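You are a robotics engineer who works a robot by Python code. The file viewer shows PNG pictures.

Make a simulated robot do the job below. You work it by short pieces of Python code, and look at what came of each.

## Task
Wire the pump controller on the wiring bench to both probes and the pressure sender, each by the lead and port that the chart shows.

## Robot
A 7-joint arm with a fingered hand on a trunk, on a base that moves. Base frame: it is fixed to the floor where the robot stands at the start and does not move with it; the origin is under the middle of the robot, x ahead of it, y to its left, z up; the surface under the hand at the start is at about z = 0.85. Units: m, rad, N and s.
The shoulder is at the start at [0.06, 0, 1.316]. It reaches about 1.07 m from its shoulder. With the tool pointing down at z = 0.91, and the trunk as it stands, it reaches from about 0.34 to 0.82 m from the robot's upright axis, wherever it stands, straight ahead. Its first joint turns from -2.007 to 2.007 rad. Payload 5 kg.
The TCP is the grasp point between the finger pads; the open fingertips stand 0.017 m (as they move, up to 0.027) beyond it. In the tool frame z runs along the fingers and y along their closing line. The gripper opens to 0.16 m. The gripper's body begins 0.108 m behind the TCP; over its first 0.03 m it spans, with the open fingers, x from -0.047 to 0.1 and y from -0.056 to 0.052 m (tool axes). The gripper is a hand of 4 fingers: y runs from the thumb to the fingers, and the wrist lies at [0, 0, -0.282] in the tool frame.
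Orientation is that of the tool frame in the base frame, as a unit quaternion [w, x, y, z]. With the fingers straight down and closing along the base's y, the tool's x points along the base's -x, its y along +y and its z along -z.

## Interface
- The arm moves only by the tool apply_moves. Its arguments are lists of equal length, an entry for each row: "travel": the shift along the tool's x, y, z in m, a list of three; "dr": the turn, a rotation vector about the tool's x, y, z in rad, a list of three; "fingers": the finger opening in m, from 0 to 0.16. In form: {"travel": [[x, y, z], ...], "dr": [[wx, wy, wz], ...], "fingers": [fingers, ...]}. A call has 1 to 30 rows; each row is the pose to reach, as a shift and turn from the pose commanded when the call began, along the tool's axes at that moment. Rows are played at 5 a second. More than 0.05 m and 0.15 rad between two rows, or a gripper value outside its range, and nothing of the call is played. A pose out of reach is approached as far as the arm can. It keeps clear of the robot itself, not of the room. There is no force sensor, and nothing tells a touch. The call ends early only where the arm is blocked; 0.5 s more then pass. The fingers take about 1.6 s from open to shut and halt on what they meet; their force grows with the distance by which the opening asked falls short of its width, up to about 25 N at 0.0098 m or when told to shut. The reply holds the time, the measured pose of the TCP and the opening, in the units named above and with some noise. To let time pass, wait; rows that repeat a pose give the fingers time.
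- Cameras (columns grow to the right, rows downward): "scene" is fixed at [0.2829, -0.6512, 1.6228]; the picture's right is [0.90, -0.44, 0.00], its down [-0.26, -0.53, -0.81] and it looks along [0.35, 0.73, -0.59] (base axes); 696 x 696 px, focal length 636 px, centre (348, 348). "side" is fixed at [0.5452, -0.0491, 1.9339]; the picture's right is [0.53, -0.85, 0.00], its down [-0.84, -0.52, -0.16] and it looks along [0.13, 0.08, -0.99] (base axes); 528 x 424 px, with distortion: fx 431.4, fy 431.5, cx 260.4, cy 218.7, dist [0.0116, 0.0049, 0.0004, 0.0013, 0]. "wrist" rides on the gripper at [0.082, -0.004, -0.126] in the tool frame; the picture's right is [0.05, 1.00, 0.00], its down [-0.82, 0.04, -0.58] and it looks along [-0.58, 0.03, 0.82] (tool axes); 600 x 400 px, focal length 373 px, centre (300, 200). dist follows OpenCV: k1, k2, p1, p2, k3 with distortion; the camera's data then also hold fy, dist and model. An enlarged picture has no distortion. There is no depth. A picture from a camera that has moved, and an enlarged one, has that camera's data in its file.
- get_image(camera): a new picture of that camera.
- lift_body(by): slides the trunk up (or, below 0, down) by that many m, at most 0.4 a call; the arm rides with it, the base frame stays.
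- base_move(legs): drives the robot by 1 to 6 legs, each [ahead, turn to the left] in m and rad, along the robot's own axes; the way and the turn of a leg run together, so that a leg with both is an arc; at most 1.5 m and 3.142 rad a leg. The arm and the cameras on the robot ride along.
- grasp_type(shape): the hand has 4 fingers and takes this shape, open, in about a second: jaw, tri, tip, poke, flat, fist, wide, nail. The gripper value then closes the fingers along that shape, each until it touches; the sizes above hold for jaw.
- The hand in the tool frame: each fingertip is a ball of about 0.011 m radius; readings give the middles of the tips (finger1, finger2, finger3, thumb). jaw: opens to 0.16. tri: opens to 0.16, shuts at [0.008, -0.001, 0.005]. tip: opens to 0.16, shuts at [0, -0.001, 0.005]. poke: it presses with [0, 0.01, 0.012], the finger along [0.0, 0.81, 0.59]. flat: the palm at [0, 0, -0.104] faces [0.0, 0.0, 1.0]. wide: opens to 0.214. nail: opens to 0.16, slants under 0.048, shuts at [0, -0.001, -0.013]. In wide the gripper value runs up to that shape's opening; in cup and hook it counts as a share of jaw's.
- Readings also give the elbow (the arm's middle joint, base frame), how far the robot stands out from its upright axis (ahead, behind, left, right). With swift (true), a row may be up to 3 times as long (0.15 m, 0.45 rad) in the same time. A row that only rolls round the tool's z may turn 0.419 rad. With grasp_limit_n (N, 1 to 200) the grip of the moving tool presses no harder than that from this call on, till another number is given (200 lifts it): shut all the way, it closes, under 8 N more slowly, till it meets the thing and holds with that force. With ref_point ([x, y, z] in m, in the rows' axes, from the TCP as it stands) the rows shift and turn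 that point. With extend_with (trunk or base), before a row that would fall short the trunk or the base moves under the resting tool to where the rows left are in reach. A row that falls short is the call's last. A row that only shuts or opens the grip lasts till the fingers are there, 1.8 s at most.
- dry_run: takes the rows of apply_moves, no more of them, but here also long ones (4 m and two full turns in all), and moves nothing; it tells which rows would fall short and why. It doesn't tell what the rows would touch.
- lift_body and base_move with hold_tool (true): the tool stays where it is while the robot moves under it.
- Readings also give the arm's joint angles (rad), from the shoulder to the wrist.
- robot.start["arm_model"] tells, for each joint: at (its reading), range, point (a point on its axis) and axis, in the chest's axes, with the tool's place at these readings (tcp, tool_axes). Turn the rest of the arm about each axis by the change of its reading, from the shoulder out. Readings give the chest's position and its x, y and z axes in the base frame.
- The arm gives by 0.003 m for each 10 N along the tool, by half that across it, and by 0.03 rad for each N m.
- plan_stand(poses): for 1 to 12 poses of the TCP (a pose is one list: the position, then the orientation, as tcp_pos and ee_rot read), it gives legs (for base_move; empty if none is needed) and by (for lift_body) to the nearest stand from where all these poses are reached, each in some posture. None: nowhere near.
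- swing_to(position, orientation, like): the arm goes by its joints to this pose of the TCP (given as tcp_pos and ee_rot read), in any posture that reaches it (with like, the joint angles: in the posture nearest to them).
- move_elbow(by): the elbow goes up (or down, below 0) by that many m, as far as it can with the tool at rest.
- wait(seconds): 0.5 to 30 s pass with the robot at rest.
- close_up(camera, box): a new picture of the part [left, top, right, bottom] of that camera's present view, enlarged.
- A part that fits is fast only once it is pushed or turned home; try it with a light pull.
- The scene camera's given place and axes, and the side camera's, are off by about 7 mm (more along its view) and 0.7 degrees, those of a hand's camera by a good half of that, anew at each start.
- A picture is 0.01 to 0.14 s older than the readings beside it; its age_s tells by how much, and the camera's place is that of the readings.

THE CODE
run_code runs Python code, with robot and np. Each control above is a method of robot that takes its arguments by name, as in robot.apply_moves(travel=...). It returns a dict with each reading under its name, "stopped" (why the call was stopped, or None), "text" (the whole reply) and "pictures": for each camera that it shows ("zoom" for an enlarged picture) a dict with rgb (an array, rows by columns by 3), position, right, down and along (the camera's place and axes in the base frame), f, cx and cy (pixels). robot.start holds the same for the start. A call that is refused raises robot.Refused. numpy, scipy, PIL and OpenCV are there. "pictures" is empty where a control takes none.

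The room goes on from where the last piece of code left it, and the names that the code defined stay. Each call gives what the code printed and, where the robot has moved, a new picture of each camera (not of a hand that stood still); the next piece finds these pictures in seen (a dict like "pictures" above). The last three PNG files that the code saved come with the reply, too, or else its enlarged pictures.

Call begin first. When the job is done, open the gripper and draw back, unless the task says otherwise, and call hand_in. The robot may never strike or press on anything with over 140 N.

Request:
begin()

```text
The code runs in /workdir/runs/start0.
time_s: 0.0
tcp_pos: [0.5127, -0.1836, 1.2829]
ee_rot: [0.001, 0.001, 1.0, 0.0]
width: 0.1601
shape: jaw
fingertips: [[0.0299, 0.0903, 0.0069], [-0.0004, 0.0897, 0.0072], [-0.0298, 0.0894, 0.0075], [0.0003, -0.0917, 0.0031]]
joint angles: [0.297, 0.194, -0.099, 1.799, -0.363, 1.36, -2.358]
elbow: [0.1668, -0.0378, 1.6909]
trunk travel left (down, up): [-0.925, 0.065]
robot x, y, heading: [0.0037, -0.0011, 0.003]
stands out: [0.579, 0.302, 0.345, 0.345]
chest position: [0.0002, -0.0006, 1.3155]
chest axes: [[1.0, 0.0, 0.0], [0.0, 1.0, 0.0], [0.0, 0.0, 1.0]]
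at 0 s; pictures: scene, wrist, side
```

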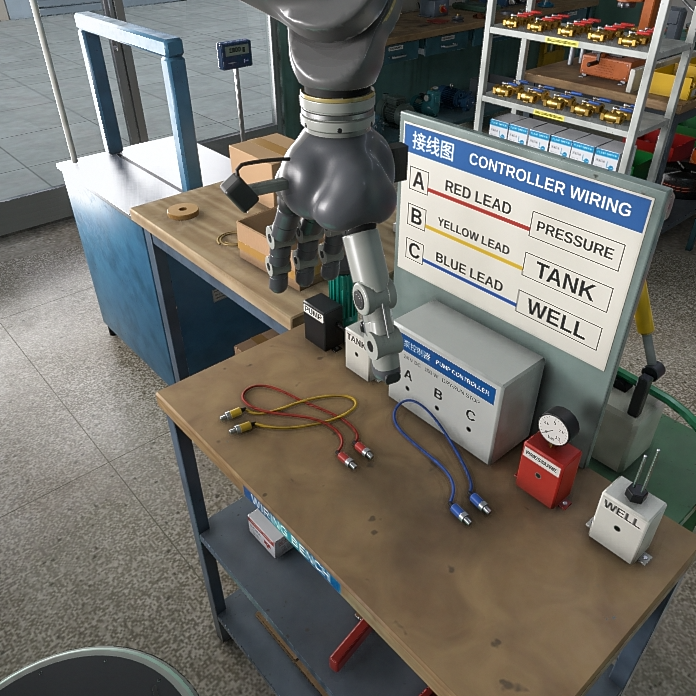

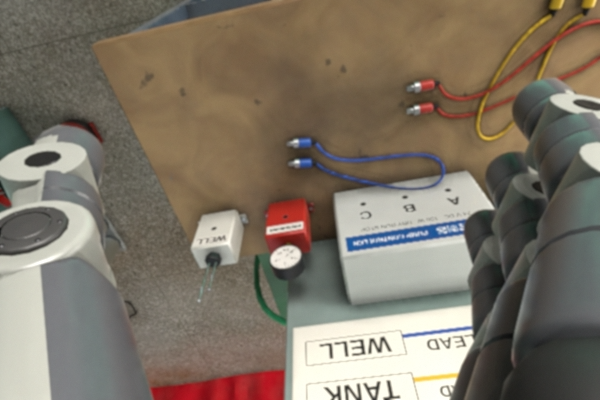

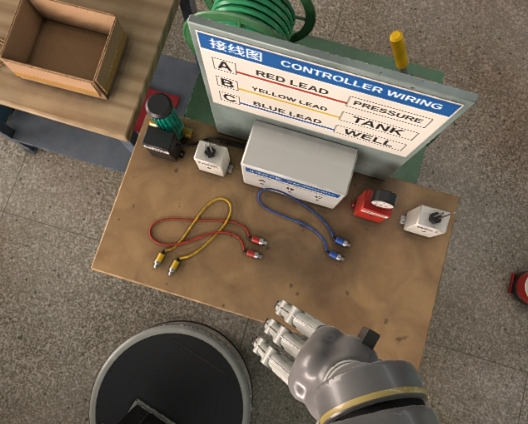

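```python
import json
print({k:v for k,v in robot.start.items() if k not in ('pictures','text')})
for c,p in robot.start['pictures'].items():
    print(c,{k:v for k,v in p.items() if k!='rgb'})
from PIL import Image
def cu(cam,box,name=None):
    r=robot.close_up(camera=cam,box=box)
    p=r['pictures']['zoom']
    if name: Image.fromarray(p['rgb']).save(name)
    return p
z1=cu('scene',[200,330,400,530],'a.png')
z2=cu('scene',[370,340,570,540],'b.png')
z3=cu('scene',[490,390,690,590],'c.png')
print({k:v for k,v in z1.items() if k!='rgb'},z1['rgb'].shape)
```

```text
{'stopped': None, 'time_s': 0.0, 'tcp_pos': [0.5127, -0.1836, 1.2829], 'ee_rot': [0.001, 0.001, 1.0, 0.0], 'width': 0.1601, 'shape': 'jaw', 'fingertips': [[0.0299, 0.0903, 0.0069], [-0.0004, 0.0897, 0.0072], [-0.0298, 0.0894, 0.0075], [0.0003, -0.0917, 0.0031]], 'joint angles': [0.297, 0.194, -0.099, 1.799, -0.363, 1.36, -2.358], 'elbow': [0.1668, -0.0378, 1.6909], 'trunk travel left (down, up)': [-0.925, 0.065], 'robot x, y, heading': [0.0037, -0.0011, 0.003], 'stands out': [0.579, 0.302, 0.345, 0.345], 'chest position': [0.0002, -0.0006, 1.3155], 'chest axes': [[1.0, 0.0, 0.0], [0.0, 1.0, 0.0], [0.0, 0.0, 1.0]], 'arm_model': {'at': [0.2974, 0.19303, -0.10018, 1.79891, -0.36268, 1.35874, -2.35881], 'range': [[-1.95477, 1.95477], [-0.31416, 2.70526], [-2.56563, 2.56563], [0.03491, 2.56563], [-2.86234, 2.86234], [-2.86234, 2.86234], [-3.00197, 3.00197]], 'point': [[0.06, 0.0, -0.0999], [0.0599, 0.0, 0.0001], [0.0812, -0.0066, 0.114], [0.1667, -0.0369, 0.3722], [0.2874, -0.0876, 0.357], [0.5118, -0.1836, 0.248], [0.5118, -0.1836, 0.178]], 'axis': [[0.0, 0.0, -1.0], [0.293, 0.9561, 0.0], [0.1834, -0.0562, 0.9814], [0.3854, 0.9226, -0.0191], [0.8395, -0.3591, -0.4079], [0.6141, 0.6106, -0.5], [0.0002, 0.0001, -1.0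]], 'slides': [False, False, False, False, False, False, False], 'tcp': [0.5119, -0.1836, -0.0338], 'tool_axes': [[-1.0, 0.0002, -0.0002], [0.0002, 1.0, 0.0001], [0.0002, 0.0001, -1.0]]}}
scene {'position': array([ 0.2829, -0.6512,  1.6228]), 'right': array([ 0.8991, -0.4377,  0.    ]), 'down': array([-0.2566, -0.5272, -0.81  ]), 'along': array([ 0.3545,  0.7283, -0.5864]), 'f': 636.1, 'cx': 348.0, 'cy': 348.0, 'age_s': 0.031}
wrist {'position': array([ 0.4304, -0.1881,  1.4081]), 'right': array([-5.120e-02,  9.987e-01, -3.000e-04]), 'down': array([0.8147, 0.042 , 0.5783]), 'along': array([ 0.5776,  0.0294, -0.8158]), 'f': 373.3, 'cx': 300.0, 'cy': 200.0, 'age_s': 0.047}
side {'position': array([ 0.5452, -0.0491,  1.9339]), 'right': array([ 0.5307, -0.8475,  0.    ]), 'down': array([-0.837 , -0.5242, -0.157 ]), 'along': array([ 0.1331,  0.0833, -0.9876]), 'f': 431.4, 'cx': 260.4, 'cy': 218.7, 'fy': 431.5, 'dist': array([0.0116, 0.0049, 0.0004, 0.0013, 0.    ]), 'model': 'radial', 'age_s': 0.035}
{'position': array([ 0.2829, -0.6512,  1.6228]), 'right': array([ 0.8991, -0.4377,  0.    ]), 'down': array([-0.2566, -0.5272, -0.81  ]), 'along': array([ 0.3545,  0.7283, -0.5864]), 'f': 2213.8, 'cx': 515.0, 'cy': 62.6, 'age_s': 0.031} (696, 696, 3)
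at 0 s; pictures: a.png, b.png, c.png
```

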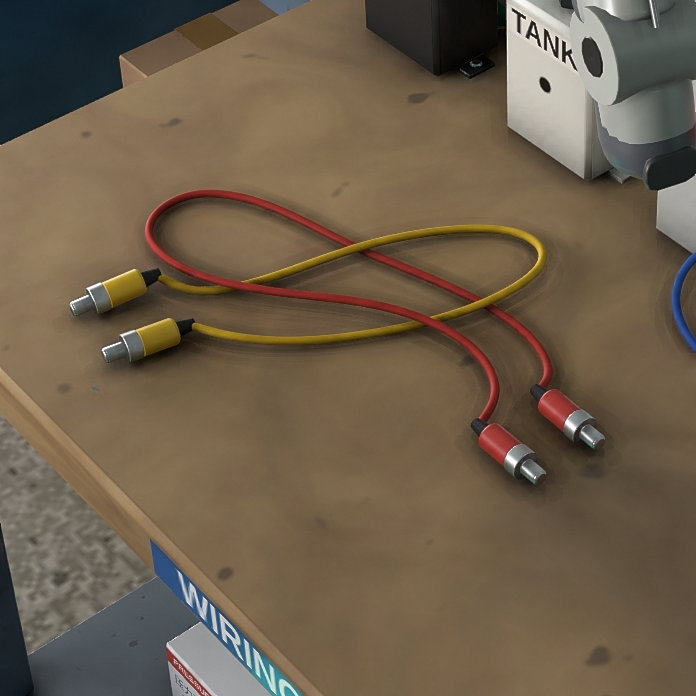

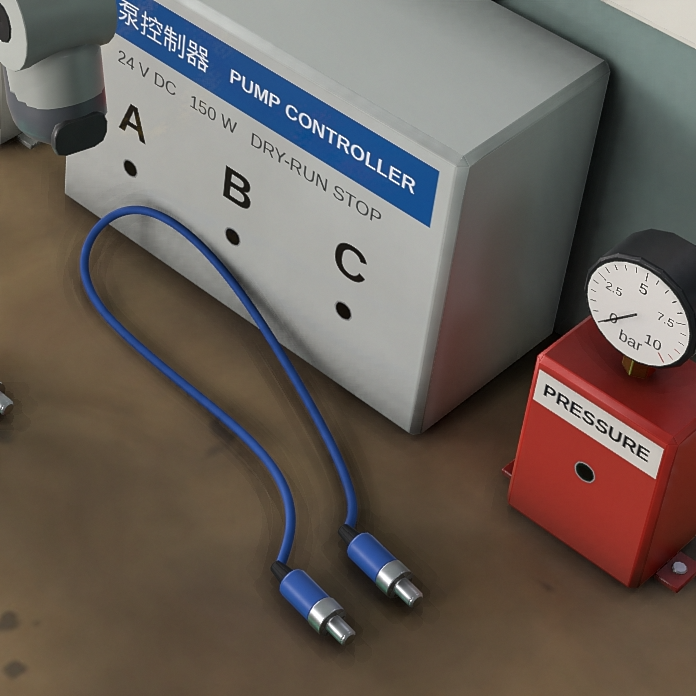

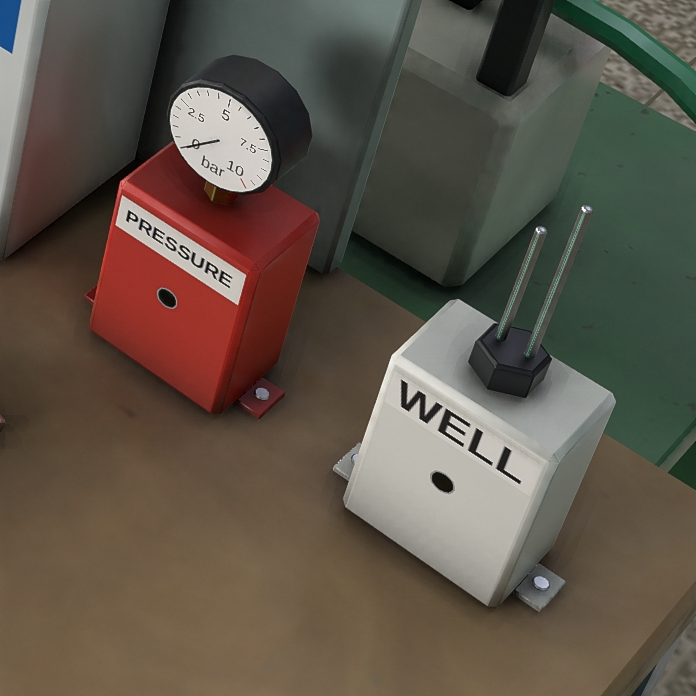

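```python
z4=cu('scene',[390,110,670,390],'a.png')
z5=cu('side',[130,130,300,300],'b.png')
z6=cu('side',[290,130,460,300],'c.png')
print({k:v for k,v in z5.items() if k!='rgb'},z5['rgb'].shape)
```

```text
{'position': array([ 0.5452, -0.0491,  1.9339]), 'right': array([ 0.5307, -0.8475,  0.    ]), 'down': array([-0.837 , -0.5242, -0.157 ]), 'along': array([ 0.1331,  0.0833, -0.9876]), 'f': 1078.9, 'cx': 377.4, 'cy': 221.7, 'age_s': 0.035} (425, 528, 3)
at 0 s; pictures: a.png, b.png, c.png
```

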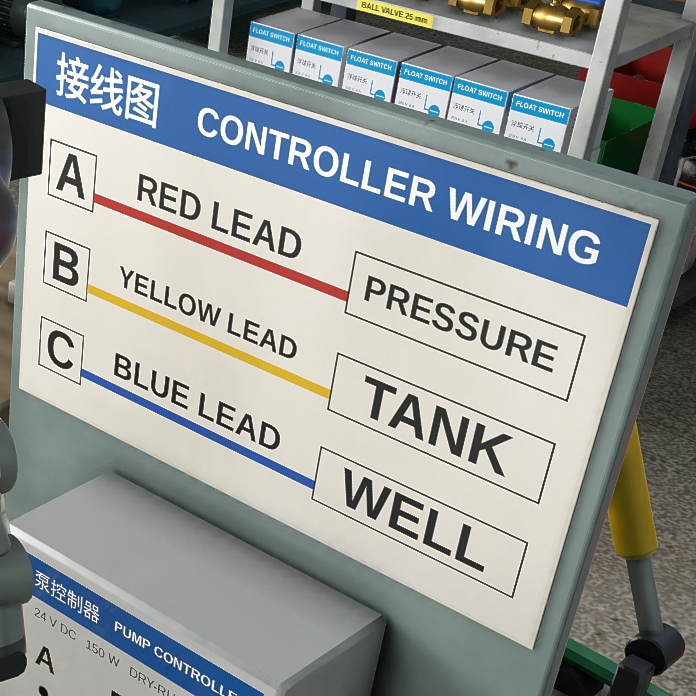

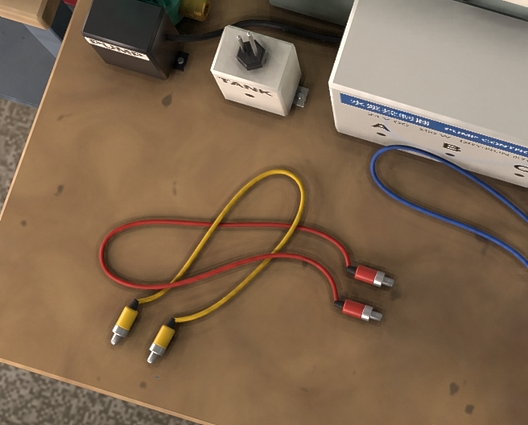

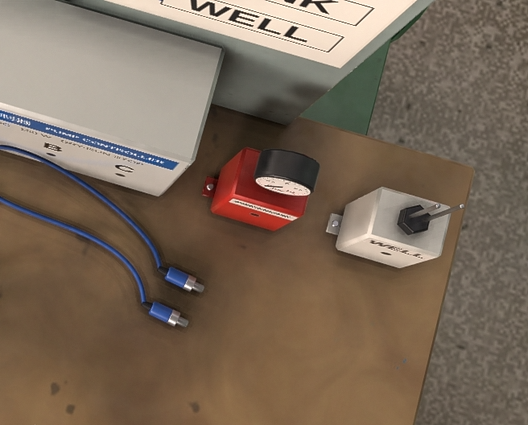

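```python
def ray(p,u,v):
    d=np.array(p['along'])+np.array(p['right'])*(u-p['cx'])/p['f']+np.array(p['down'])*(v-p['cy'])/p.get('fy',p['f'])
    return np.array(p['position']),d/np.linalg.norm(d)
def tri(*obs):
    A=np.zeros((3,3));b=np.zeros(3);rs=[]
    for p,u,v in obs:
        o,d=ray(p,u,v);M=np.eye(3)-np.outer(d,d);A+=M;b+=M@o;rs.append((o,M))
    x=np.linalg.solve(A,b)
    return x,[round(float(np.linalg.norm(M@(x-o))),4) for o,M in rs]
def onz(p,u,v,z):
    o,d=ray(p,u,v);return o+d*(z-o[2])/d[2]
def proj(p,x):
    d=np.array(x)-p['position'];z=d@p['along']
    return np.array([p['cx']+p['f']*(d@p['right'])/z,p['cy']+p.get('fy',p['f'])*(d@p['down'])/z])
np.set_printoptions(precision=4,suppress=True)
W0=robot.start['pictures']['wrist']
pts={'A':[(z2,131,168),(z5,381,134),(W0,447.5,190)],'B':[(z2,233,237),(z6,51,155),(W0,405,197)],'C':[(z2,343,311),(z6,122,175),(W0,362,204)],
'TANK':[(z1,545,85),(z5,249,96)],'PRES':[(z3,167,298),(z6,255,214),(W0,286,215)],'WELL':[(z3,442,482),(z6,386,253),(W0,213,228)],
'y1tip':[(z1,73,309),(z5,114,343)],'y1tail':[(z1,159,273),(z5,137,300)],'y2tip':[(z1,105,355),(z5,151,361)],'y2tail':[(z1,193,325),(z5,174,319)],
'r1tip':[(z1,541,477),(z5,381,317),(W0,407,89)],'r1tail':[(z1,476,423),(z5,336,302)],'r2tip':[(z1,600,442),(z5,393,282),(W0,407,111)],'r2tail':[(z1,535,389),(z5,348,268)],
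'b1tip':[(z2,349,637),(z6,187,323),(W0,287,145)],'b1tail':[(z2,276,566),(z6,143,304)],'b2tip':[(z2,416,598),(z6,204,289),(W0,288,164)],'b2tail':[(z2,344,529),(z6,160,267)],
'ctlBR':[(z2,416,434),(z6,159,196)],'ctlBL':[(z2,65,194),(z5,336,131)]}
for k,o in pts.items():
    print(k,*tri(*o[:2]), tri(*o) if len(o)>2 else '')
```

```text
A [0.7575 0.0809 0.9084] [0.0013, 0.0013] (array([0.7575, 0.0773, 0.9051]), [0.0053, 0.0039, 0.0085])
B [0.775  0.0129 0.9092] [0.0013, 0.0013] (array([0.7744, 0.0093, 0.9067]), [0.0047, 0.0039, 0.0077])
C [ 0.7934 -0.0552  0.9103] [0.0024, 0.0024] (array([ 0.792 , -0.0593,  0.9084]), [0.0052, 0.0049, 0.0084])
TANK [0.7217 0.2109 0.9076] [0.0009, 0.0009] 
PRES [ 0.8292 -0.1834  0.9095] [0.0018, 0.0018] (array([ 0.8267, -0.1865,  0.9062]), [0.005, 0.0052, 0.0089])
WELL [ 0.8627 -0.3081  0.9101] [0.0017, 0.0017] (array([ 0.8591, -0.3119,  0.9092]), [0.0044, 0.0059, 0.0092])
y1tip [0.4479 0.1974 0.864 ] [0.0009, 0.0009] 
y1tail [0.4952 0.2013 0.8669] [0.001, 0.001] 
y2tip [0.4524 0.1565 0.8651] [0.0013, 0.0013] 
y2tail [0.499  0.1606 0.863 ] [0.0009, 0.0009] 
r1tip [ 0.6089 -0.0121  0.8669] [0.0014, 0.0014] (array([ 0.608 , -0.0156,  0.8666]), [0.0035, 0.0036, 0.0061])
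r1tail [0.5975 0.0337 0.8654] [0.0017, 0.0017] 
r2tip [ 0.6445 -0.0037  0.8661] [0.0016, 0.0016] (array([ 0.6433, -0.0072,  0.865 ]), [0.004, 0.004, 0.0068])
r2tail [0.6326 0.0416 0.8659] [0.0015, 0.0015] 
b1tip [ 0.7107 -0.1863  0.8679] [0.0018, 0.0018] (array([ 0.7085, -0.1897,  0.8692]), [0.0029, 0.0045, 0.0061])
b1tail [ 0.7041 -0.1402  0.8674] [0.0015, 0.0015] 
b2tip [ 0.7478 -0.183   0.8698] [0.0023, 0.0023] (array([ 0.7451, -0.1866,  0.8697]), [0.0038, 0.0053, 0.0074])
b2tail [ 0.7442 -0.1354  0.8665] [0.0023, 0.0023] 
ctlBR [ 0.808  -0.0991  0.8629] [0.0005, 0.0005] 
ctlBL [0.7464 0.1274 0.8599] [0.0006, 0.0006]
at 0 s; pictures: none, as the robot has not moved
```

```python
z7=cu('scene',[440,480,500,540],'a.png')
r=robot.grasp_type(shape='tip')
print(r['text'])
r=robot.apply_moves(travel=[[0,0,0]],dr=[[0,0,0]],fingers=[0.03])
print(r['text'])
z8=cu('scene',[220,150,470,400],'b.png')
```

```text
time_s: 0.9
tcp_pos: [0.5127, -0.1836, 1.2829]
ee_rot: [0.001, 0.001, 1.0, 0.0]
width: 0.1601
shape: tip
fingertips: [[0.0296, 0.1238, -0.0135], [-0.0004, 0.0897, 0.0072], [-0.0301, 0.1239, -0.0138], [-0.0003, -0.0927, 0.0038]]
joint angles: [0.297, 0.194, -0.099, 1.799, -0.363, 1.36, -2.36]
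elbow: [0.1668, -0.0378, 1.6909]
trunk travel left (down, up): [-0.925, 0.065]
robot x, y, heading: [0.0037, -0.0011, 0.003]
stands out: [0.579, 0.302, 0.345, 0.345]
chest position: [0.0002, -0.0006, 1.3155]
chest axes: [[1.0, 0.0, 0.0], [0.0, 1.0, 0.0], [0.0, 0.0, 1.0]]
time_s: 4.0
tcp_pos: [0.5127, -0.1836, 1.2829]
ee_rot: [0.001, 0.001, 1.0, 0.0]
width: 0.0304
shape: tip
fingertips: [[0.0297, 0.1211, -0.0117], [0.0002, 0.023, 0.0054], [-0.0302, 0.1205, -0.0116], [0.0, -0.0284, 0.0036]]
joint angles: [0.297, 0.194, -0.099, 1.799, -0.363, 1.36, -2.358]
elbow: [0.1668, -0.0378, 1.6909]
joints allow a turn about the tool's z of: [6.283, -0.698]
trunk travel left (down, up): [-0.925, 0.065]
robot x, y, heading: [0.0037, -0.0011, 0.003]
stands out: [0.579, 0.302, 0.345, 0.345]
chest position: [0.0002, -0.0006, 1.3155]
chest axes: [[1.0, 0.0, -0.0001], [0.0, 1.0, 0.0], [0.0001, 0.0, 1.0]]
at 4 s; pictures: scene, wrist, side, a.png, b.png
```

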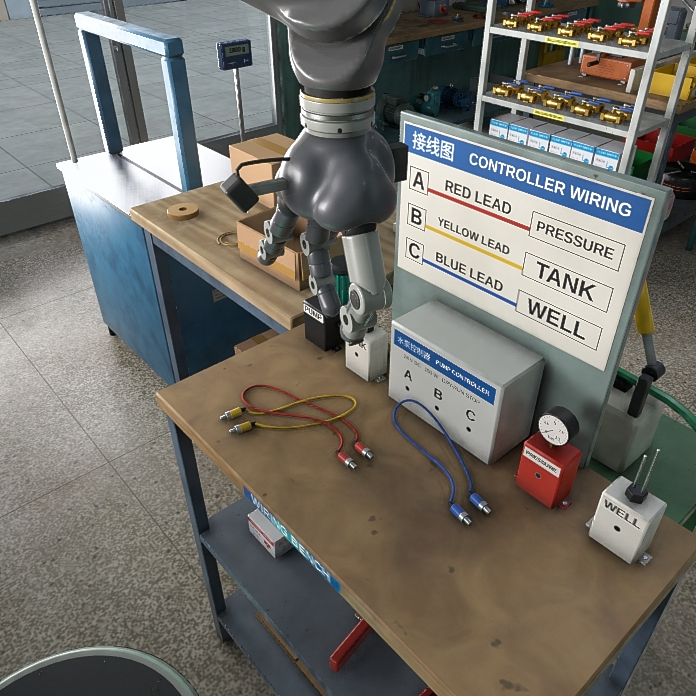

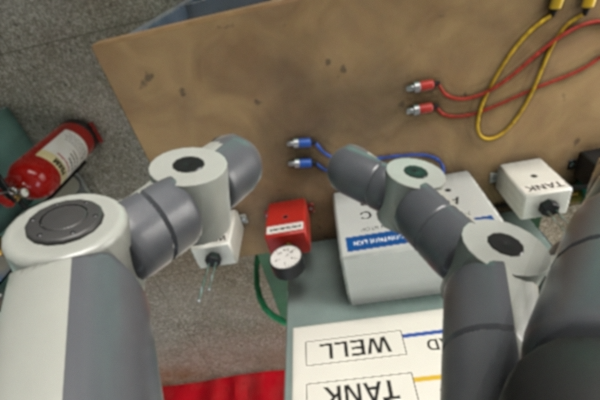

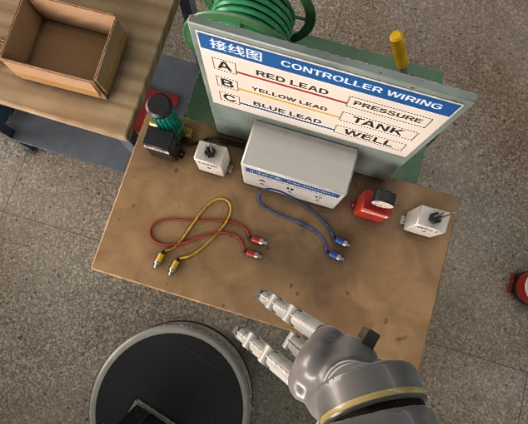

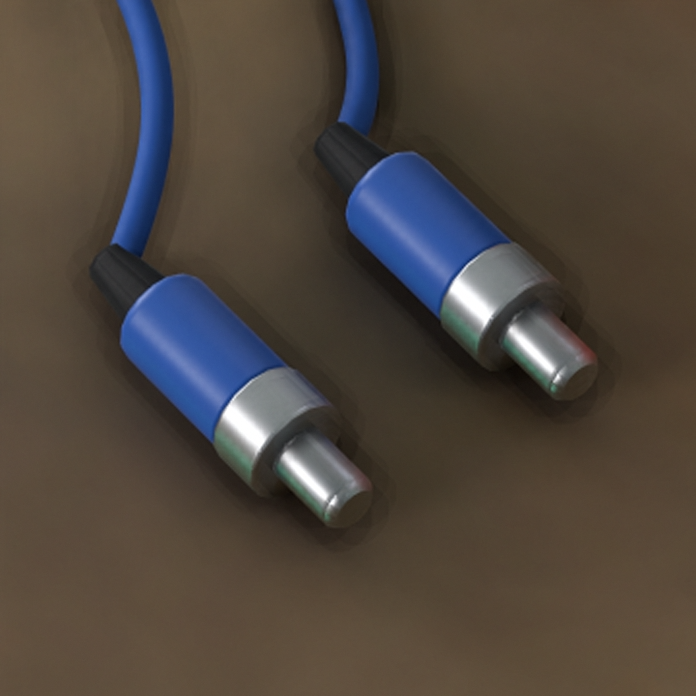

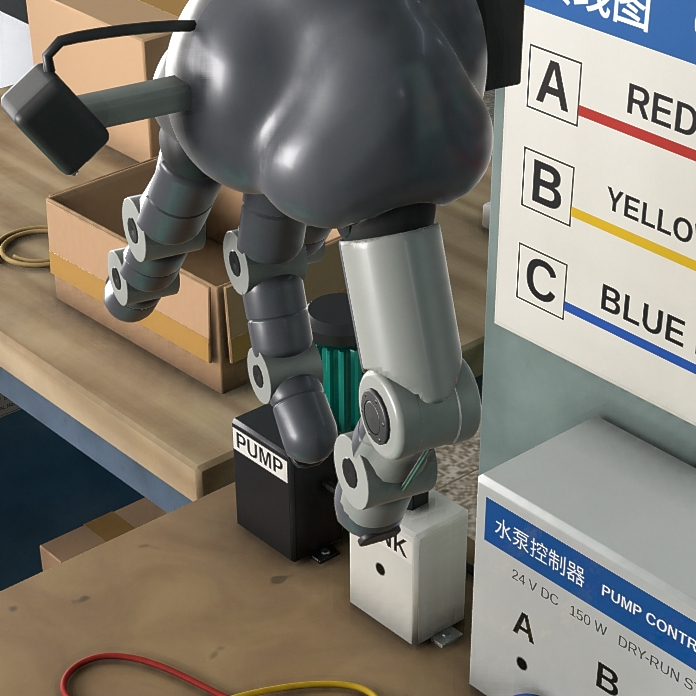

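```python
from scipy.spatial.transform import Rotation as Rot
import cv2
S={'r':r,'w':0.03}
def q2R(q): return Rot.from_quat([q[1],q[2],q[3],q[0]]).as_matrix()
def R2q(R):
    q=Rot.from_matrix(R).as_quat();return [float(q[3]),float(q[0]),float(q[1]),float(q[2])]
def cur():
    r=S['r'];return np.array(r['tcp_pos']),q2R(r['ee_rot'])
UP=np.array([0,0,1.])
def ori(yaw,th,roll=0,fwd=True):
    # yaw: pin direction (deg); th: lean back; roll>0 lifts idle fingers; fwd: camera on the pin side
    a=np.radians(yaw);t=np.radians(th)
    f=np.array([np.cos(a),np.sin(a),0]);l=np.cross(UP,f)
    z=np.sin(t)*f-np.cos(t)*UP;y=-l if fwd else l
    R=np.column_stack([np.cross(y,z),y,z])
    return Rot.from_rotvec(f*np.radians(roll)*(-1 if fwd else 1)).as_matrix()@R
S['cp'],S['cR']=cur()
def rows_for(wps,step,astep,p0,R0):
    out=[];p,R=p0,R0
    for (p1,R1) in wps:
        rv=Rot.from_matrix(R.T@R1).as_rotvec()
        n=max(1,int(np.ceil(max(np.linalg.norm(p1-p)/step,np.linalg.norm(rv)/astep))))
        for i in range(1,n+1):
            out.append((p+(p1-p)*i/n,R@Rot.from_rotvec(rv*i/n).as_matrix()))
        p,R=p1,R1
    return out
def path(wps,w=None,step=0.03,astep=0.1,hold=0,sync=False,**kw):
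    if sync: S['cp'],S['cR']=cur()
    if w is not None: S['w']=w
    rows=rows_for([(np.array(p,float),R) for p,R in wps],step,astep,S['cp'],S['cR'])
    rows+= [rows[-1]]*hold
    while rows:
        p0,R0=S['cp'],S['cR'];ch=[]
        while rows and len(ch)<30 and np.linalg.norm(Rot.from_matrix(R0.T@rows[0][1]).as_rotvec())<2.8: ch.append(rows.pop(0))
        r=robot.apply_moves(travel=[(R0.T@(p-p0)).tolist() for p,R in ch],dr=[Rot.from_matrix(R0.T@R).as_rotvec().tolist() for p,R in ch],fingers=[S['w']]*len(ch),**kw)
        S['r']=r;S['cp'],S['cR']=ch[-1]
        p,R=cur();e=p-S['cp'];ea=Rot.from_matrix(R@S['cR'].T).as_rotvec()
        if r['stopped'] or np.linalg.norm(e)>0.01:
            print('STOP',r['stopped'],e,ea);print(r['text']);S['cp'],S['cR']=cur();return False
    print('at',p,'err mm',(e*1000).round(1),'deg',np.degrees(ea).round(2),'w',r['width'],'j',r['joint angles'])
    return True
def go(p,R=None,**kw): return path([(p,S['cR'] if R is None else R)],**kw)
def dry(wps):
    p0,R0=S['cp'],S['cR']
    r=robot.dry_run(travel=[(R0.T@(np.array(p)-p0)).tolist() for p,R in wps],dr=[Rot.from_matrix(R0.T@R).as_rotvec().tolist() for p,R in wps],fingers=[S['w']]*len(wps))
    print(r['text'])
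for i in range(3):
    r=robot.get_image(camera='wrist');print(r.keys() if i==0 else '',r.get('tcp_pos'),r.get('ee_rot'),r['pictures']['wrist']['position'],r['pictures']['wrist']['along'])
wps=[([0.53,-0.17,1.25],ori(100,0)),([0.56,-0.15,1.2],ori(15,10)),([0.64,-0.12,1.08],ori(15,40))]
dry(wps)
```

```text
dict_keys(['stopped', 'text', 'taken', 'pictures']) None None [ 0.4304 -0.1882  1.4081] [ 0.5776  0.0294 -0.8158]
 None None [ 0.4304 -0.1882  1.4081] [ 0.5776  0.0294 -0.8158]
 None None [ 0.4304 -0.1882  1.4081] [ 0.5776  0.0294 -0.8158]
every row is in reach
fingertips at the last pose, as now bent (base frame): [[0.685, -0.233, 1.107], [0.648, -0.141, 1.074], [0.641, -0.244, 1.069], [0.634, -0.092, 1.076]]
at 4 s; pictures: scene, wrist, side
```

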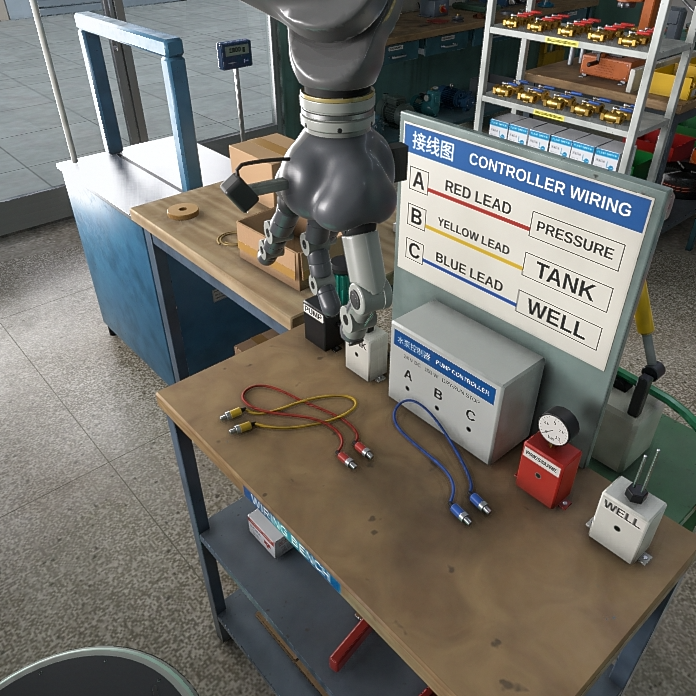

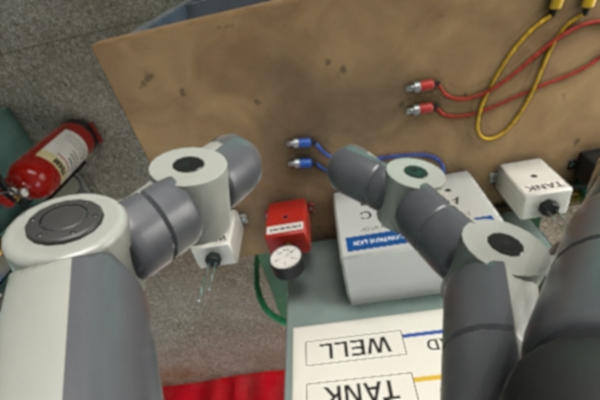

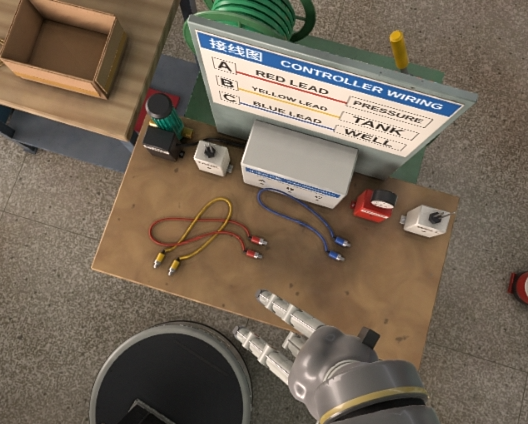

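```python
P={k:tri(*o[:2])[0] for k,o in pts.items()}
PORTS=['TANK','A','B','C','PRES','WELL']
SZ={'scene':(696,696),'wrist':(600,400),'side':(528,424)}
def look(cam,x,half,base=None):
    base=base or robot.get_image(camera=cam)['pictures'][cam]
    u,v=proj(base,x);W,H=SZ[cam];hy=half*H/W
    if not(0<u<W and 0<v<H): return None
    u=min(max(u,half),W-half);v=min(max(v,hy),H-hy)
    return cu(cam,[float(u-half),float(v-hy),float(u+half),float(v+hy)])
def blob(p,x,rad,thr=0.45):
    u,v=proj(p,x);g=p['rgb'].astype(float).max(2)
    g=cv2.GaussianBlur(g,(0,0),1.0)
    yy,xx=np.mgrid[:g.shape[0],:g.shape[1]];m=(xx-u)**2+(yy-v)**2<rad**2
    lo=np.percentile(g[m],0.5);hi=np.median(g[m])
    b=((g<lo+thr*(hi-lo))&m).astype(np.uint8)
    cs,_=cv2.findContours(b,cv2.RETR_EXTERNAL,cv2.CHAIN_APPROX_NONE)
    best=None
    for c in cs:
        if len(c)<12: continue
        e=cv2.fitEllipse(c);a=cv2.contourArea(c);fill=a/(np.pi/4*e[1][0]*e[1][1]+1e-9)
        sc=np.hypot(e[0][0]-u,e[0][1]-v)+300*abs(1-fill)
        if a>30 and(best is None or sc<best[0]): best=(sc,e)
    return None if best is None else best[1]
def tile(ims,name,cols=3,size=300):
    ims=[cv2.resize(i,(size,int(size*i.shape[0]/i.shape[1])),interpolation=cv2.INTER_AREA if i.shape[1]>size else cv2.INTER_CUBIC) for i in ims]
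    h=max(i.shape[0] for i in ims);rows=(len(ims)+cols-1)//cols
    o=np.zeros((rows*h,cols*size,3),np.uint8)
    for k,i in enumerate(ims): o[k//cols*h:k//cols*h+i.shape[0],k%cols*size:k%cols*size+size]=i
    Image.fromarray(o).save(name)
def crop(im,u,v,h):
    return cv2.getRectSubPix(np.ascontiguousarray(im),(2*h,2*h),(float(u),float(v)))
OBS=[]
def survey(cam,names,half,tag):
    base=robot.get_image(camera=cam)['pictures'][cam];ims=[]
    for k in names:
        p=look(cam,P[k],half,base)
        if p is None: continue
        sc=p['f']/((P[k]-p['position'])@p['along'])
        e=blob(p,P[k],0.014*sc)
        if e is None: print(k,'none');continue
        im=p['rgb'].copy();cv2.ellipse(im,e,(0,255,0),1)
        c=cv2.resize(crop(im,*e[0],int(0.016*sc)),(200,200));cv2.putText(c,f'{len(OBS)} {k}',(3,18),0,0.6,(255,0,255),2);ims.append(c)
        OBS.append(dict(cam=cam,k=k,tag=tag,p={a:b for a,b in p.items() if a!='rgb'},uv=e[0]))
        print(len(OBS)-1,cam,k,np.round(e[0],1),'d mm',np.round(np.array(e[1])/sc*1000,1),'off',np.round((np.array(e[0])-proj(p,P[k]))/sc*1000,1))
    return ims
ims=survey('scene',PORTS,58,'s')+survey('side',PORTS,44,'s')
tile(ims,'a.png',6,160)
path(wps)
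```

```text
0 scene TANK [344.7 347.6] d mm [4.6 8.7] off [-1.  -0.2]
1 scene A [342.4 348.1] d mm [5.  8.7] off [-1.7  0.1]
2 scene B [342.4 347.3] d mm [5.1 8.9] off [-1.6 -0.2]
3 scene C [339.4 348.4] d mm [5.3 8.9] off [-2.4  0. ]
4 scene PRES [340.4 348.7] d mm [5.4 9.2] off [-1.9  0.2]
5 scene WELL [340.5 348.8] d mm [ 5.8 10. ] off [-1.8  0.2]
6 side TANK [267.  209.3] d mm [1.5 8.1] off [ 1.3 -1.2]
7 side A [266.9 211. ] d mm [1.6 7.6] off [ 1.2 -0.6]
8 side B [266.9 209.5] d mm [1.  6.9] off [ 1.1 -1.3]
9 side C [264.4 208.7] d mm [1.4 7.7] off [ 0.  -1.5]
10 side PRES [267.9 211.3] d mm [1.5 7.9] off [ 1.1 -0.4]
11 side WELL [271.5 211.8] d mm [1.5 8.5] off [ 1.5 -0.4]
at [ 0.6384 -0.1198  1.0772] err mm [-1.6  0.2 -2.8] deg [0.04 0.39 0.19] w 0.0293 j [0.546, 0.534, 0.178, 2.155, 1.763, 0.394, -0.998]
at 12 s; pictures: scene, wrist, side, a.png
```

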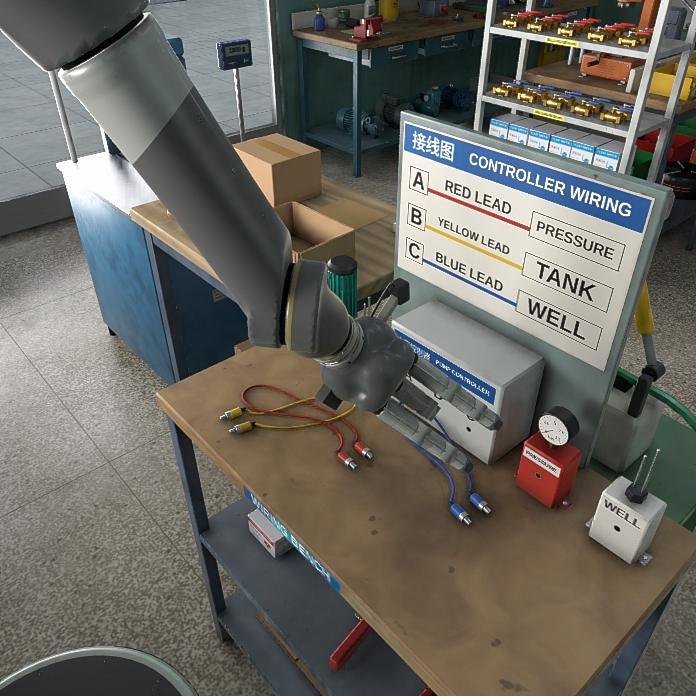

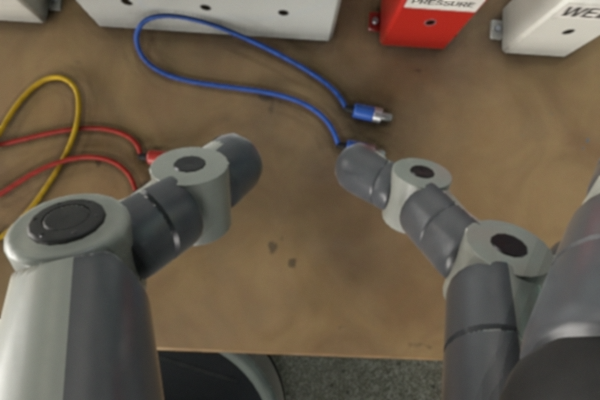

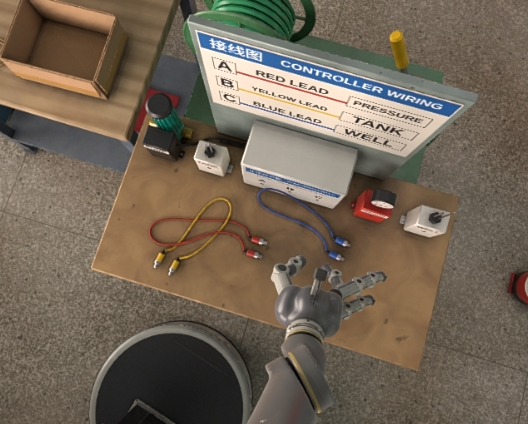

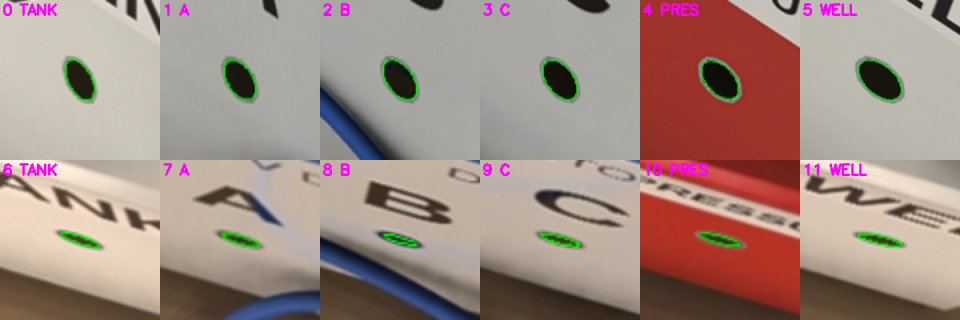

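```python
ims=[];WV=[]
def sv(p,R,tag):
    global ims
    if not go(p,R,hold=2): return
    WV.append((cur(),robot.get_image(camera='wrist')['pictures']['wrist']))
    ims+=survey('wrist',PORTS,60,tag)
sv([0.72,-0.22,1.02],ori(15,55),1)
sv([0.69,-0.03,1.0],ori(15,55),2)
sv([0.65,0.13,1.0],ori(15,55),3)
sv([0.64,0.0,1.04],ori(45,50),4)
sv([0.70,-0.15,1.04],ori(-20,50),5)
sv([0.70,-0.12,1.04],ori(15,50,25),6)
tile(ims,'a.png',7,140)
tile([w[1]['rgb'] for w in WV],'b.png',3,400)
```

```text
at [ 0.7187 -0.2188  1.019 ] err mm [-1.3  1.2 -1. ] deg [0.03 0.22 0.07] w 0.0293 j [0.681, 0.904, 0.134, 1.84, 1.78, 0.759, -1.368]
12 wrist B [184.1 164.3] d mm [3.5 6.9] off [10.8 -5.4]
13 wrist C [366.1 173.9] d mm [4.5 8.5] off [10.1 -4. ]
14 wrist PRES [349.3 182.8] d mm [4.8 8.6] off [ 7.7 -2.7]
15 wrist WELL [325.7 188.7] d mm [4.5 9.5] off [ 4.1 -1.8]
at [ 0.6899 -0.0297  0.9987] err mm [-0.1  0.3 -1.3] deg [-0.02  0.21  0.17] w 0.0293 j [0.353, 0.852, 0.145, 2.138, 2.389, 0.897, -1.827]
16 wrist A [371.1 164.7] d mm [4.6 7.9] off [10. -5.]
17 wrist B [355.1 165.3] d mm [4.7 8.5] off [ 7.8 -4.9]
18 wrist C [329.8 172.2] d mm [4.6 8.7] off [ 4.3 -4. ]
19 wrist PRES [362.3 180.6] d mm [ 3.7 10.4] off [ 0.9 -2.8]
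at [0.6489 0.129  0.9984] err mm [-1.1 -1.  -1.6] deg [-0.02  0.21  0.17] w 0.0293 j [0.01, 0.836, 0.199, 2.264, 2.826, 1.044, -2.028]
20 wrist TANK [345.3 154.7] d mm [4.8 9. ] off [ 6.5 -6.5]
21 wrist A [316.3 167.9] d mm [4.5 9. ] off [ 2.4 -4.6]
22 wrist B [294.5 169.2] d mm [4.1 9.9] off [-0.8 -4.5]
23 wrist C [553. 176.] d mm [ 3.6 10.9] off [-4.7 -3.5]
at [ 0.6385 -0.0001  1.0397] err mm [-1.5 -0.1 -0.3] deg [0.02 0.15 0.21] w 0.0293 j [0.607, 0.754, 0.297, 2.08, 1.436, 0.7, -1.337]
24 wrist A [334.5 198.5] d mm [4.8 8.6] off [ 5.8 -0.3]
25 wrist B [323.9 193.8] d mm [4.9 8.7] off [ 3.9 -1. ]
26 wrist C [304.7 191.3] d mm [4.6 9.3] off [ 0.8 -1.4]
at [ 0.699  -0.1478  1.0378] err mm [-1.   2.2 -2.2] deg [0.13 0.28 0.22] w 0.0293 j [-0.316, 0.813, -0.552, 2.11, 2.857, 0.621, -1.157]
27 wrist B [301.8 199.4] d mm [0.8 1.3] off [ 6.6 -0.1]
28 wrist C [334.2 140.6] d mm [4.2 8.6] off [ 5.2 -9.1]
29 wrist PRES [321.9 158.6] d mm [3.9 8.6] off [ 3.6 -6.8]
30 wrist WELL [298.6   8.4] d mm [2.9 6. ] off [-0.2 -2.9]
at [ 0.6983 -0.1194  1.0388] err mm [-1.7  0.6 -1.2] deg [0.17 0.14 0.04] w 0.0293 j [-0.494, 0.99, -0.819, 2.161, 2.426, 1.058, -1.546]
31 wrist B [355.  168.9] d mm [ 4.2 10.4] off [ 7.1 -4.1]
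32 wrist C [323.5 172.1] d mm [4.3 9.1] off [ 3.4 -4.1]
33 wrist PRES [303.  179.1] d mm [3.6 8.5] off [ 0.5 -3.7]
34 wrist WELL [285.5 182. ] d mm [3.  9.1] off [-3.  -3.8]
at 25 s; pictures: scene, wrist, side, a.png, b.png
```

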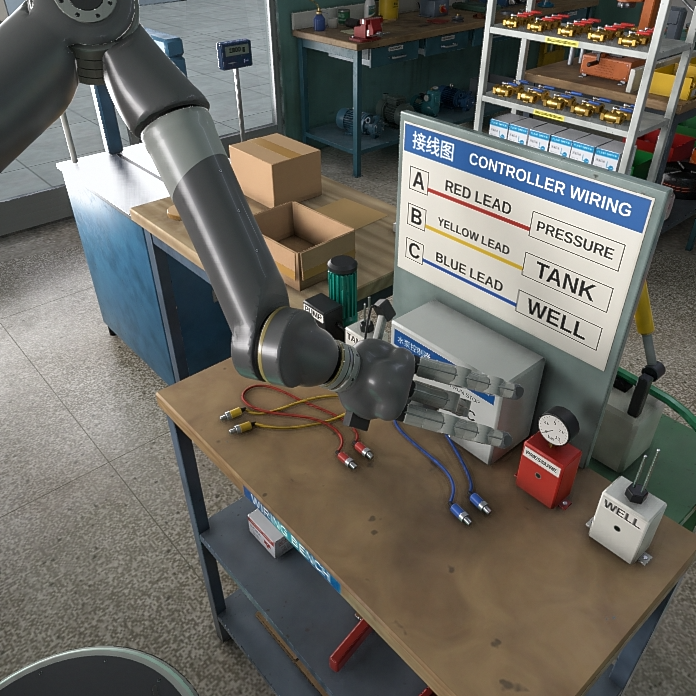

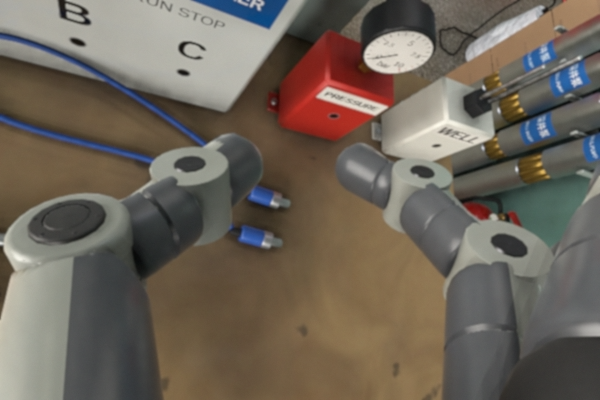

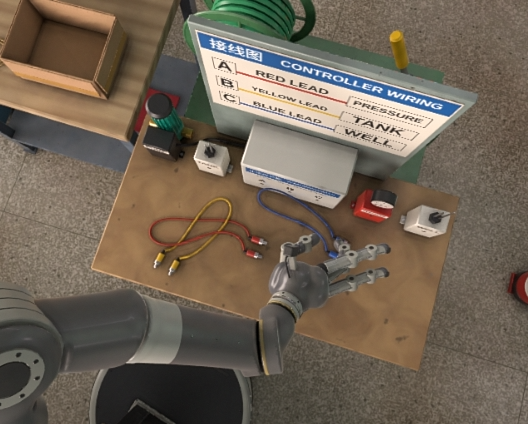

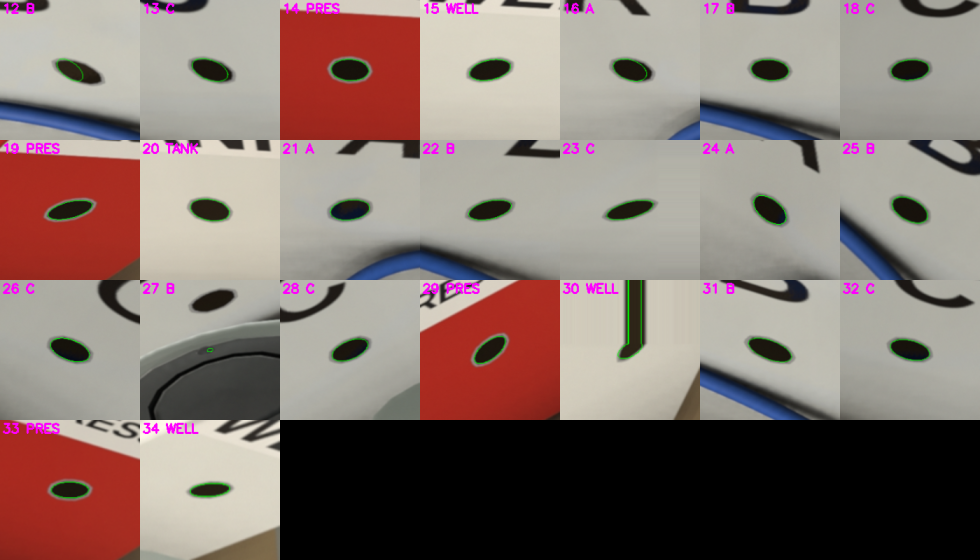

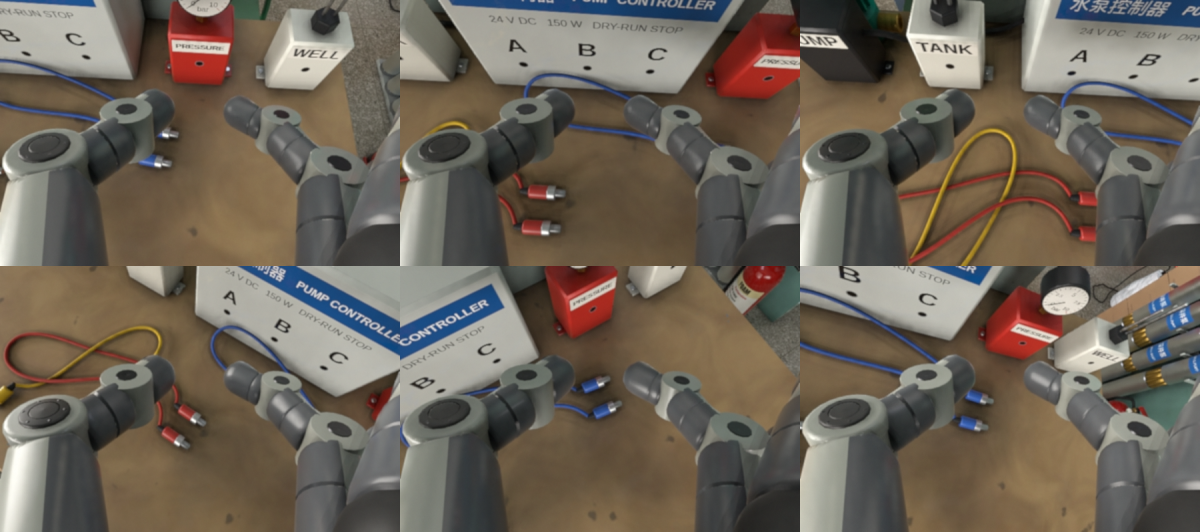

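```python
from scipy.optimize import least_squares
def camR(p): return np.column_stack([p['right'],p['down'],p['along']])
for (tp,tR),p in WV:
    print(tR.T@(p['position']-tp),tR.T@p['along'],tR.T@p['right'])
BAD={12,13,16,27,30}
def corr(p,d):
    R=camR(p);q=dict(p);q['position']=p['position']+R@d[:3];R2=R@Rot.from_rotvec(d[3:]).as_matrix()
    q['right'],q['down'],q['along']=R2.T;return q
def unpack(x):
    return {'wrist':x[0:6],'scene':x[6:12],'side':x[12:18]},{k:x[18+3*i:21+3*i] for i,k in enumerate(PORTS)}
def res(x,verbose=False):
    D,Q=unpack(x);o=[]
    for i,ob in enumerate(OBS):
        if i in BAD: continue
        p=corr(ob['p'],D[ob['cam']]);X=Q[ob['k']];sc=p['f']/((X-p['position'])@p['along'])
        e=(proj(p,X)-ob['uv'])/sc*1000;o+=list(e/0.3)
        if verbose: print(i,ob['cam'],ob['tag'],ob['k'],e.round(2))
    o+=list(D['wrist']/([.004]*3+[.007]*3))+list(D['scene']/([.007]*3+[.012]*3))+list(D['side']/([.007]*3+[.012]*3))
    return np.array(o)
x0=np.r_[np.zeros(18),np.concatenate([P[k] for k in PORTS])]
sol=least_squares(res,x0,x_scale=0.001);res(sol.x,True);D,Q=unpack(sol.x);print(D);print(Q)
print(np.sqrt(np.diag(np.linalg.inv(sol.jac.T@sol.jac)))*1000)
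```

```text
[ 0.0805 -0.0026 -0.1257] [-0.574   0.0313  0.8183] [ 0.0531  0.9986 -0.001 ]
[ 0.0812 -0.003  -0.1253] [-0.5749  0.031   0.8178] [ 0.0519  0.9987 -0.0013]
[ 0.0815 -0.0055 -0.127 ] [-0.5755  0.0299  0.8172] [ 0.0506  0.9987 -0.0009]
[ 0.0803 -0.0053 -0.1268] [-0.5757  0.0306  0.817 ] [0.0537 0.9986 0.0004]
[ 0.0816 -0.0028 -0.1258] [-0.5757  0.029   0.8172] [ 0.0501  0.9988 -0.    ]
[ 0.0825 -0.0047 -0.1256] [-0.5784  0.0329  0.8151] [ 0.0528  0.9986 -0.0029]
0 scene s TANK [-0.12 -0.17]
1 scene s A [-0.01  0.11]
2 scene s B [0.27 0.23]
3 scene s C [-0.04 -0.08]
4 scene s PRES [-0.09 -0.09]
5 scene s WELL [-0.    0.01]
6 side s TANK [ 0.   -0.29]
7 side s A [-0.1   0.04]
8 side s B [0.13 0.09]
9 side s C [0.04 0.41]
10 side s PRES [-0.  0.]
11 side s WELL [-0.05 -0.25]
14 wrist 1 PRES [-0.27 -0.22]
15 wrist 1 WELL [ 0.07 -0.36]
17 wrist 2 B [-0.81  0.34]
18 wrist 2 C [-0.52  0.29]
19 wrist 2 PRES [-0.63  0.09]
20 wrist 3 TANK [0.21 0.32]
21 wrist 3 A [0.03 0.27]
22 wrist 3 B [0.18 0.12]
23 wrist 3 C [-0.11 -0.01]
24 wrist 4 A [ 0.2  -0.36]
25 wrist 4 B [ 0.57 -0.33]
26 wrist 4 C [ 0.43 -0.54]
28 wrist 5 C [ 0.07 -0.33]
29 wrist 5 PRES [ 0.54 -0.67]
31 wrist 6 B [-0.18  0.06]
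32 wrist 6 C [0.1  0.32]
33 wrist 6 PRES [0.17 0.47]
34 wrist 6 WELL [-0.08  0.57]
{'wrist': array([-0.0038,  0.0052,  0.0025, -0.0019,  0.0164,  0.0001]), 'scene': array([ 0.0055,  0.005 , -0.0004, -0.0038,  0.0044,  0.0038]), 'side': array([ 0.0077,  0.0018,  0.0031,  0.0023, -0.001 ,  0.0075])}
{'TANK': array([0.7311, 0.2078, 0.8952]), 'A': array([0.7651, 0.0757, 0.8967]), 'B': array([0.7829, 0.0072, 0.8976]), 'C': array([ 0.8002, -0.0607,  0.8988]), 'PRES': array([ 0.8346, -0.1911,  0.8997]), 'WELL': array([ 0.8677, -0.3169,  0.9006])}
[0.8105 0.9321 0.4994 2.8666 2.3588 0.9664 5.3683 5.7333 2.4512 4.7683
 4.5325 3.9719 4.4194 5.9891 1.3813 5.6454 4.1366 1.5886 0.714  0.5557
 1.3048 0.4364 0.3514 0.7875 0.3736 0.3166 0.6881 0.367  0.3103 0.6484
 0.4507 0.3257 0.6359 0.7247 0.4464 0.8444]
at 25 s; pictures: none, as the robot has not moved
```

```python
cmds=[([0.72,-0.22,1.02],ori(15,55)),([0.69,-0.03,1.0],ori(15,55)),([0.65,0.13,1.0],ori(15,55)),([0.64,0.0,1.04],ori(45,50)),([0.70,-0.15,1.04],ori(-20,50)),([0.70,-0.12,1.04],ori(15,50,25))]
for (cp,cR),((tp,tR),p) in zip(cmds,WV):
    print(cR.T@(p['position']-cp),cR.T@p['along'],cR.T@p['right'], (p['position']-cp-cR@np.array([0.082,-0.004,-0.126]))*1000)
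def res2(x,verbose=False):
    o=list(res(x,verbose));D,Q=unpack(x);A=np.array([Q[k] for k in PORTS])
    o+=list((A[:,2]-A[:,2].mean())/0.0001)
    d=A[-1]-A[0];d/=np.linalg.norm(d);n=np.cross(UP,d)
    o+=list((A-A.mean(0))@n/0.0003)
    return np.array(o)
sol=least_squares(res2,x0,x_scale=0.001);res2(sol.x,True);D,Q=unpack(sol.x);print(D);print(Q)
A=np.array([Q[k] for k in PORTS]);print(np.linalg.norm(np.diff(A,axis=0),axis=1),np.degrees(np.arctan2(*(A[-1]-A[0])[[0,1]]*[1,-1])))
print(S['r']['text'])
```

```text
[ 0.0796 -0.0038 -0.1257] [-0.5769  0.0294  0.8163] [0.0525 0.9986 0.0011] [-0.9991 -0.4233 -2.1411]
[ 0.0806 -0.0031 -0.1243] [-0.5778  0.0294  0.8157] [0.0531 0.9987 0.0017] [ 0.8009 -0.7233 -2.1411]
[ 0.0799 -0.0046 -0.1269] [-0.5785  0.0283  0.8151] [0.0517 0.9986 0.002 ] [-1.9991  0.0767 -1.2411]
[ 0.0796 -0.0058 -0.1273] [-0.5771  0.0276  0.8162] [0.0544 0.9985 0.0046] [-3.0911 -0.5479 -1.0069]
[ 0.0795 -0.0043 -0.1253] [-0.58    0.0277  0.8142] [0.0522 0.9987 0.0034] [-0.8973  0.6563 -2.4069]
[ 0.0812 -0.0056 -0.1263] [-0.5794  0.0293  0.8146] [0.051  0.9987 0.0003] [-1.0118  1.0334 -1.0428]
0 scene s TANK [-0.08 -0.16]
1 scene s A [-0.08 -0.01]
2 scene s B [0.2  0.19]
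3 scene s C [0.02 0.1 ]
4 scene s PRES [-0.07 -0.06]
5 scene s WELL [ 0.02 -0.04]
6 side s TANK [ 0.04 -0.13]
7 side s A [-0.15  0.02]
8 side s B [0.08 0.01]
9 side s C [0.05 0.21]
10 side s PRES [0.04 0.01]
11 side s WELL [-0.06 -0.12]
14 wrist 1 PRES [ 0.11 -0.12]
15 wrist 1 WELL [ 0.24 -0.27]
17 wrist 2 B [-1.19  0.27]
18 wrist 2 C [-0.87  0.28]
19 wrist 2 PRES [-0.95  0.08]
20 wrist 3 TANK [0.1  0.31]
21 wrist 3 A [0.43 0.24]
22 wrist 3 B [0.57 0.13]
23 wrist 3 C [-0.09  0.03]
24 wrist 4 A [ 0.01 -0.5 ]
25 wrist 4 B [ 0.59 -0.35]
26 wrist 4 C [ 0.55 -0.51]
28 wrist 5 C [ 0.08 -0.32]
29 wrist 5 PRES [ 0.44 -0.57]
31 wrist 6 B [-0.06  0.07]
32 wrist 6 C [0.2  0.34]
33 wrist 6 PRES [0.15 0.46]
34 wrist 6 WELL [-0.32  0.48]
{'wrist': array([-0.0024,  0.0057,  0.0022,  0.0004,  0.012 , -0.0012]), 'scene': array([ 0.0061,  0.0055, -0.0076, -0.0017,  0.0028,  0.0053]), 'side': array([0.0046, 0.0008, 0.0021, 0.0009, 0.0019, 0.0034])}
{'TANK': array([0.7292, 0.2068, 0.8987]), 'A': array([0.7642, 0.0757, 0.8987]), 'B': array([0.7825, 0.0074, 0.8987]), 'C': array([ 0.8005, -0.0604,  0.8987]), 'PRES': array([ 0.8357, -0.1912,  0.8988]), 'WELL': array([ 0.8696, -0.3176,  0.8987])}
[0.1356 0.0707 0.0701 0.1355 0.1308] 14.98885363502892
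time_s: 25.1
tcp_pos: [0.6983, -0.1194, 1.0388]
ee_rot: [0.139, 0.866, 0.206, 0.434]
width: 0.0293
shape: tip
fingertips: [[0.0302, 0.1221, -0.0119], [0.0003, 0.0248, 0.007], [-0.0297, 0.1221, -0.0109], [0.0, -0.0284, 0.0036]]
joint angles: [-0.494, 0.99, -0.819, 2.161, 2.426, 1.058, -1.546]
elbow: [0.3679, 0.1358, 1.5053]
joints allow a turn about the tool's z of: [5.585, -2.094]
trunk travel left (down, up): [-0.925, 0.065]
robot x, y, heading: [0.0037, -0.0011, 0.003]
stands out: [0.751, 0.302, 0.345, 0.345]
chest position: [0.0009, 0.0008, 1.3159]
chest axes: [[1.0, 0.0, -0.0001], [0.0, 1.0, 0.0], [0.0001, 0.0, 1.0]]
at 25 s; pictures: none, as the robot has not moved
```

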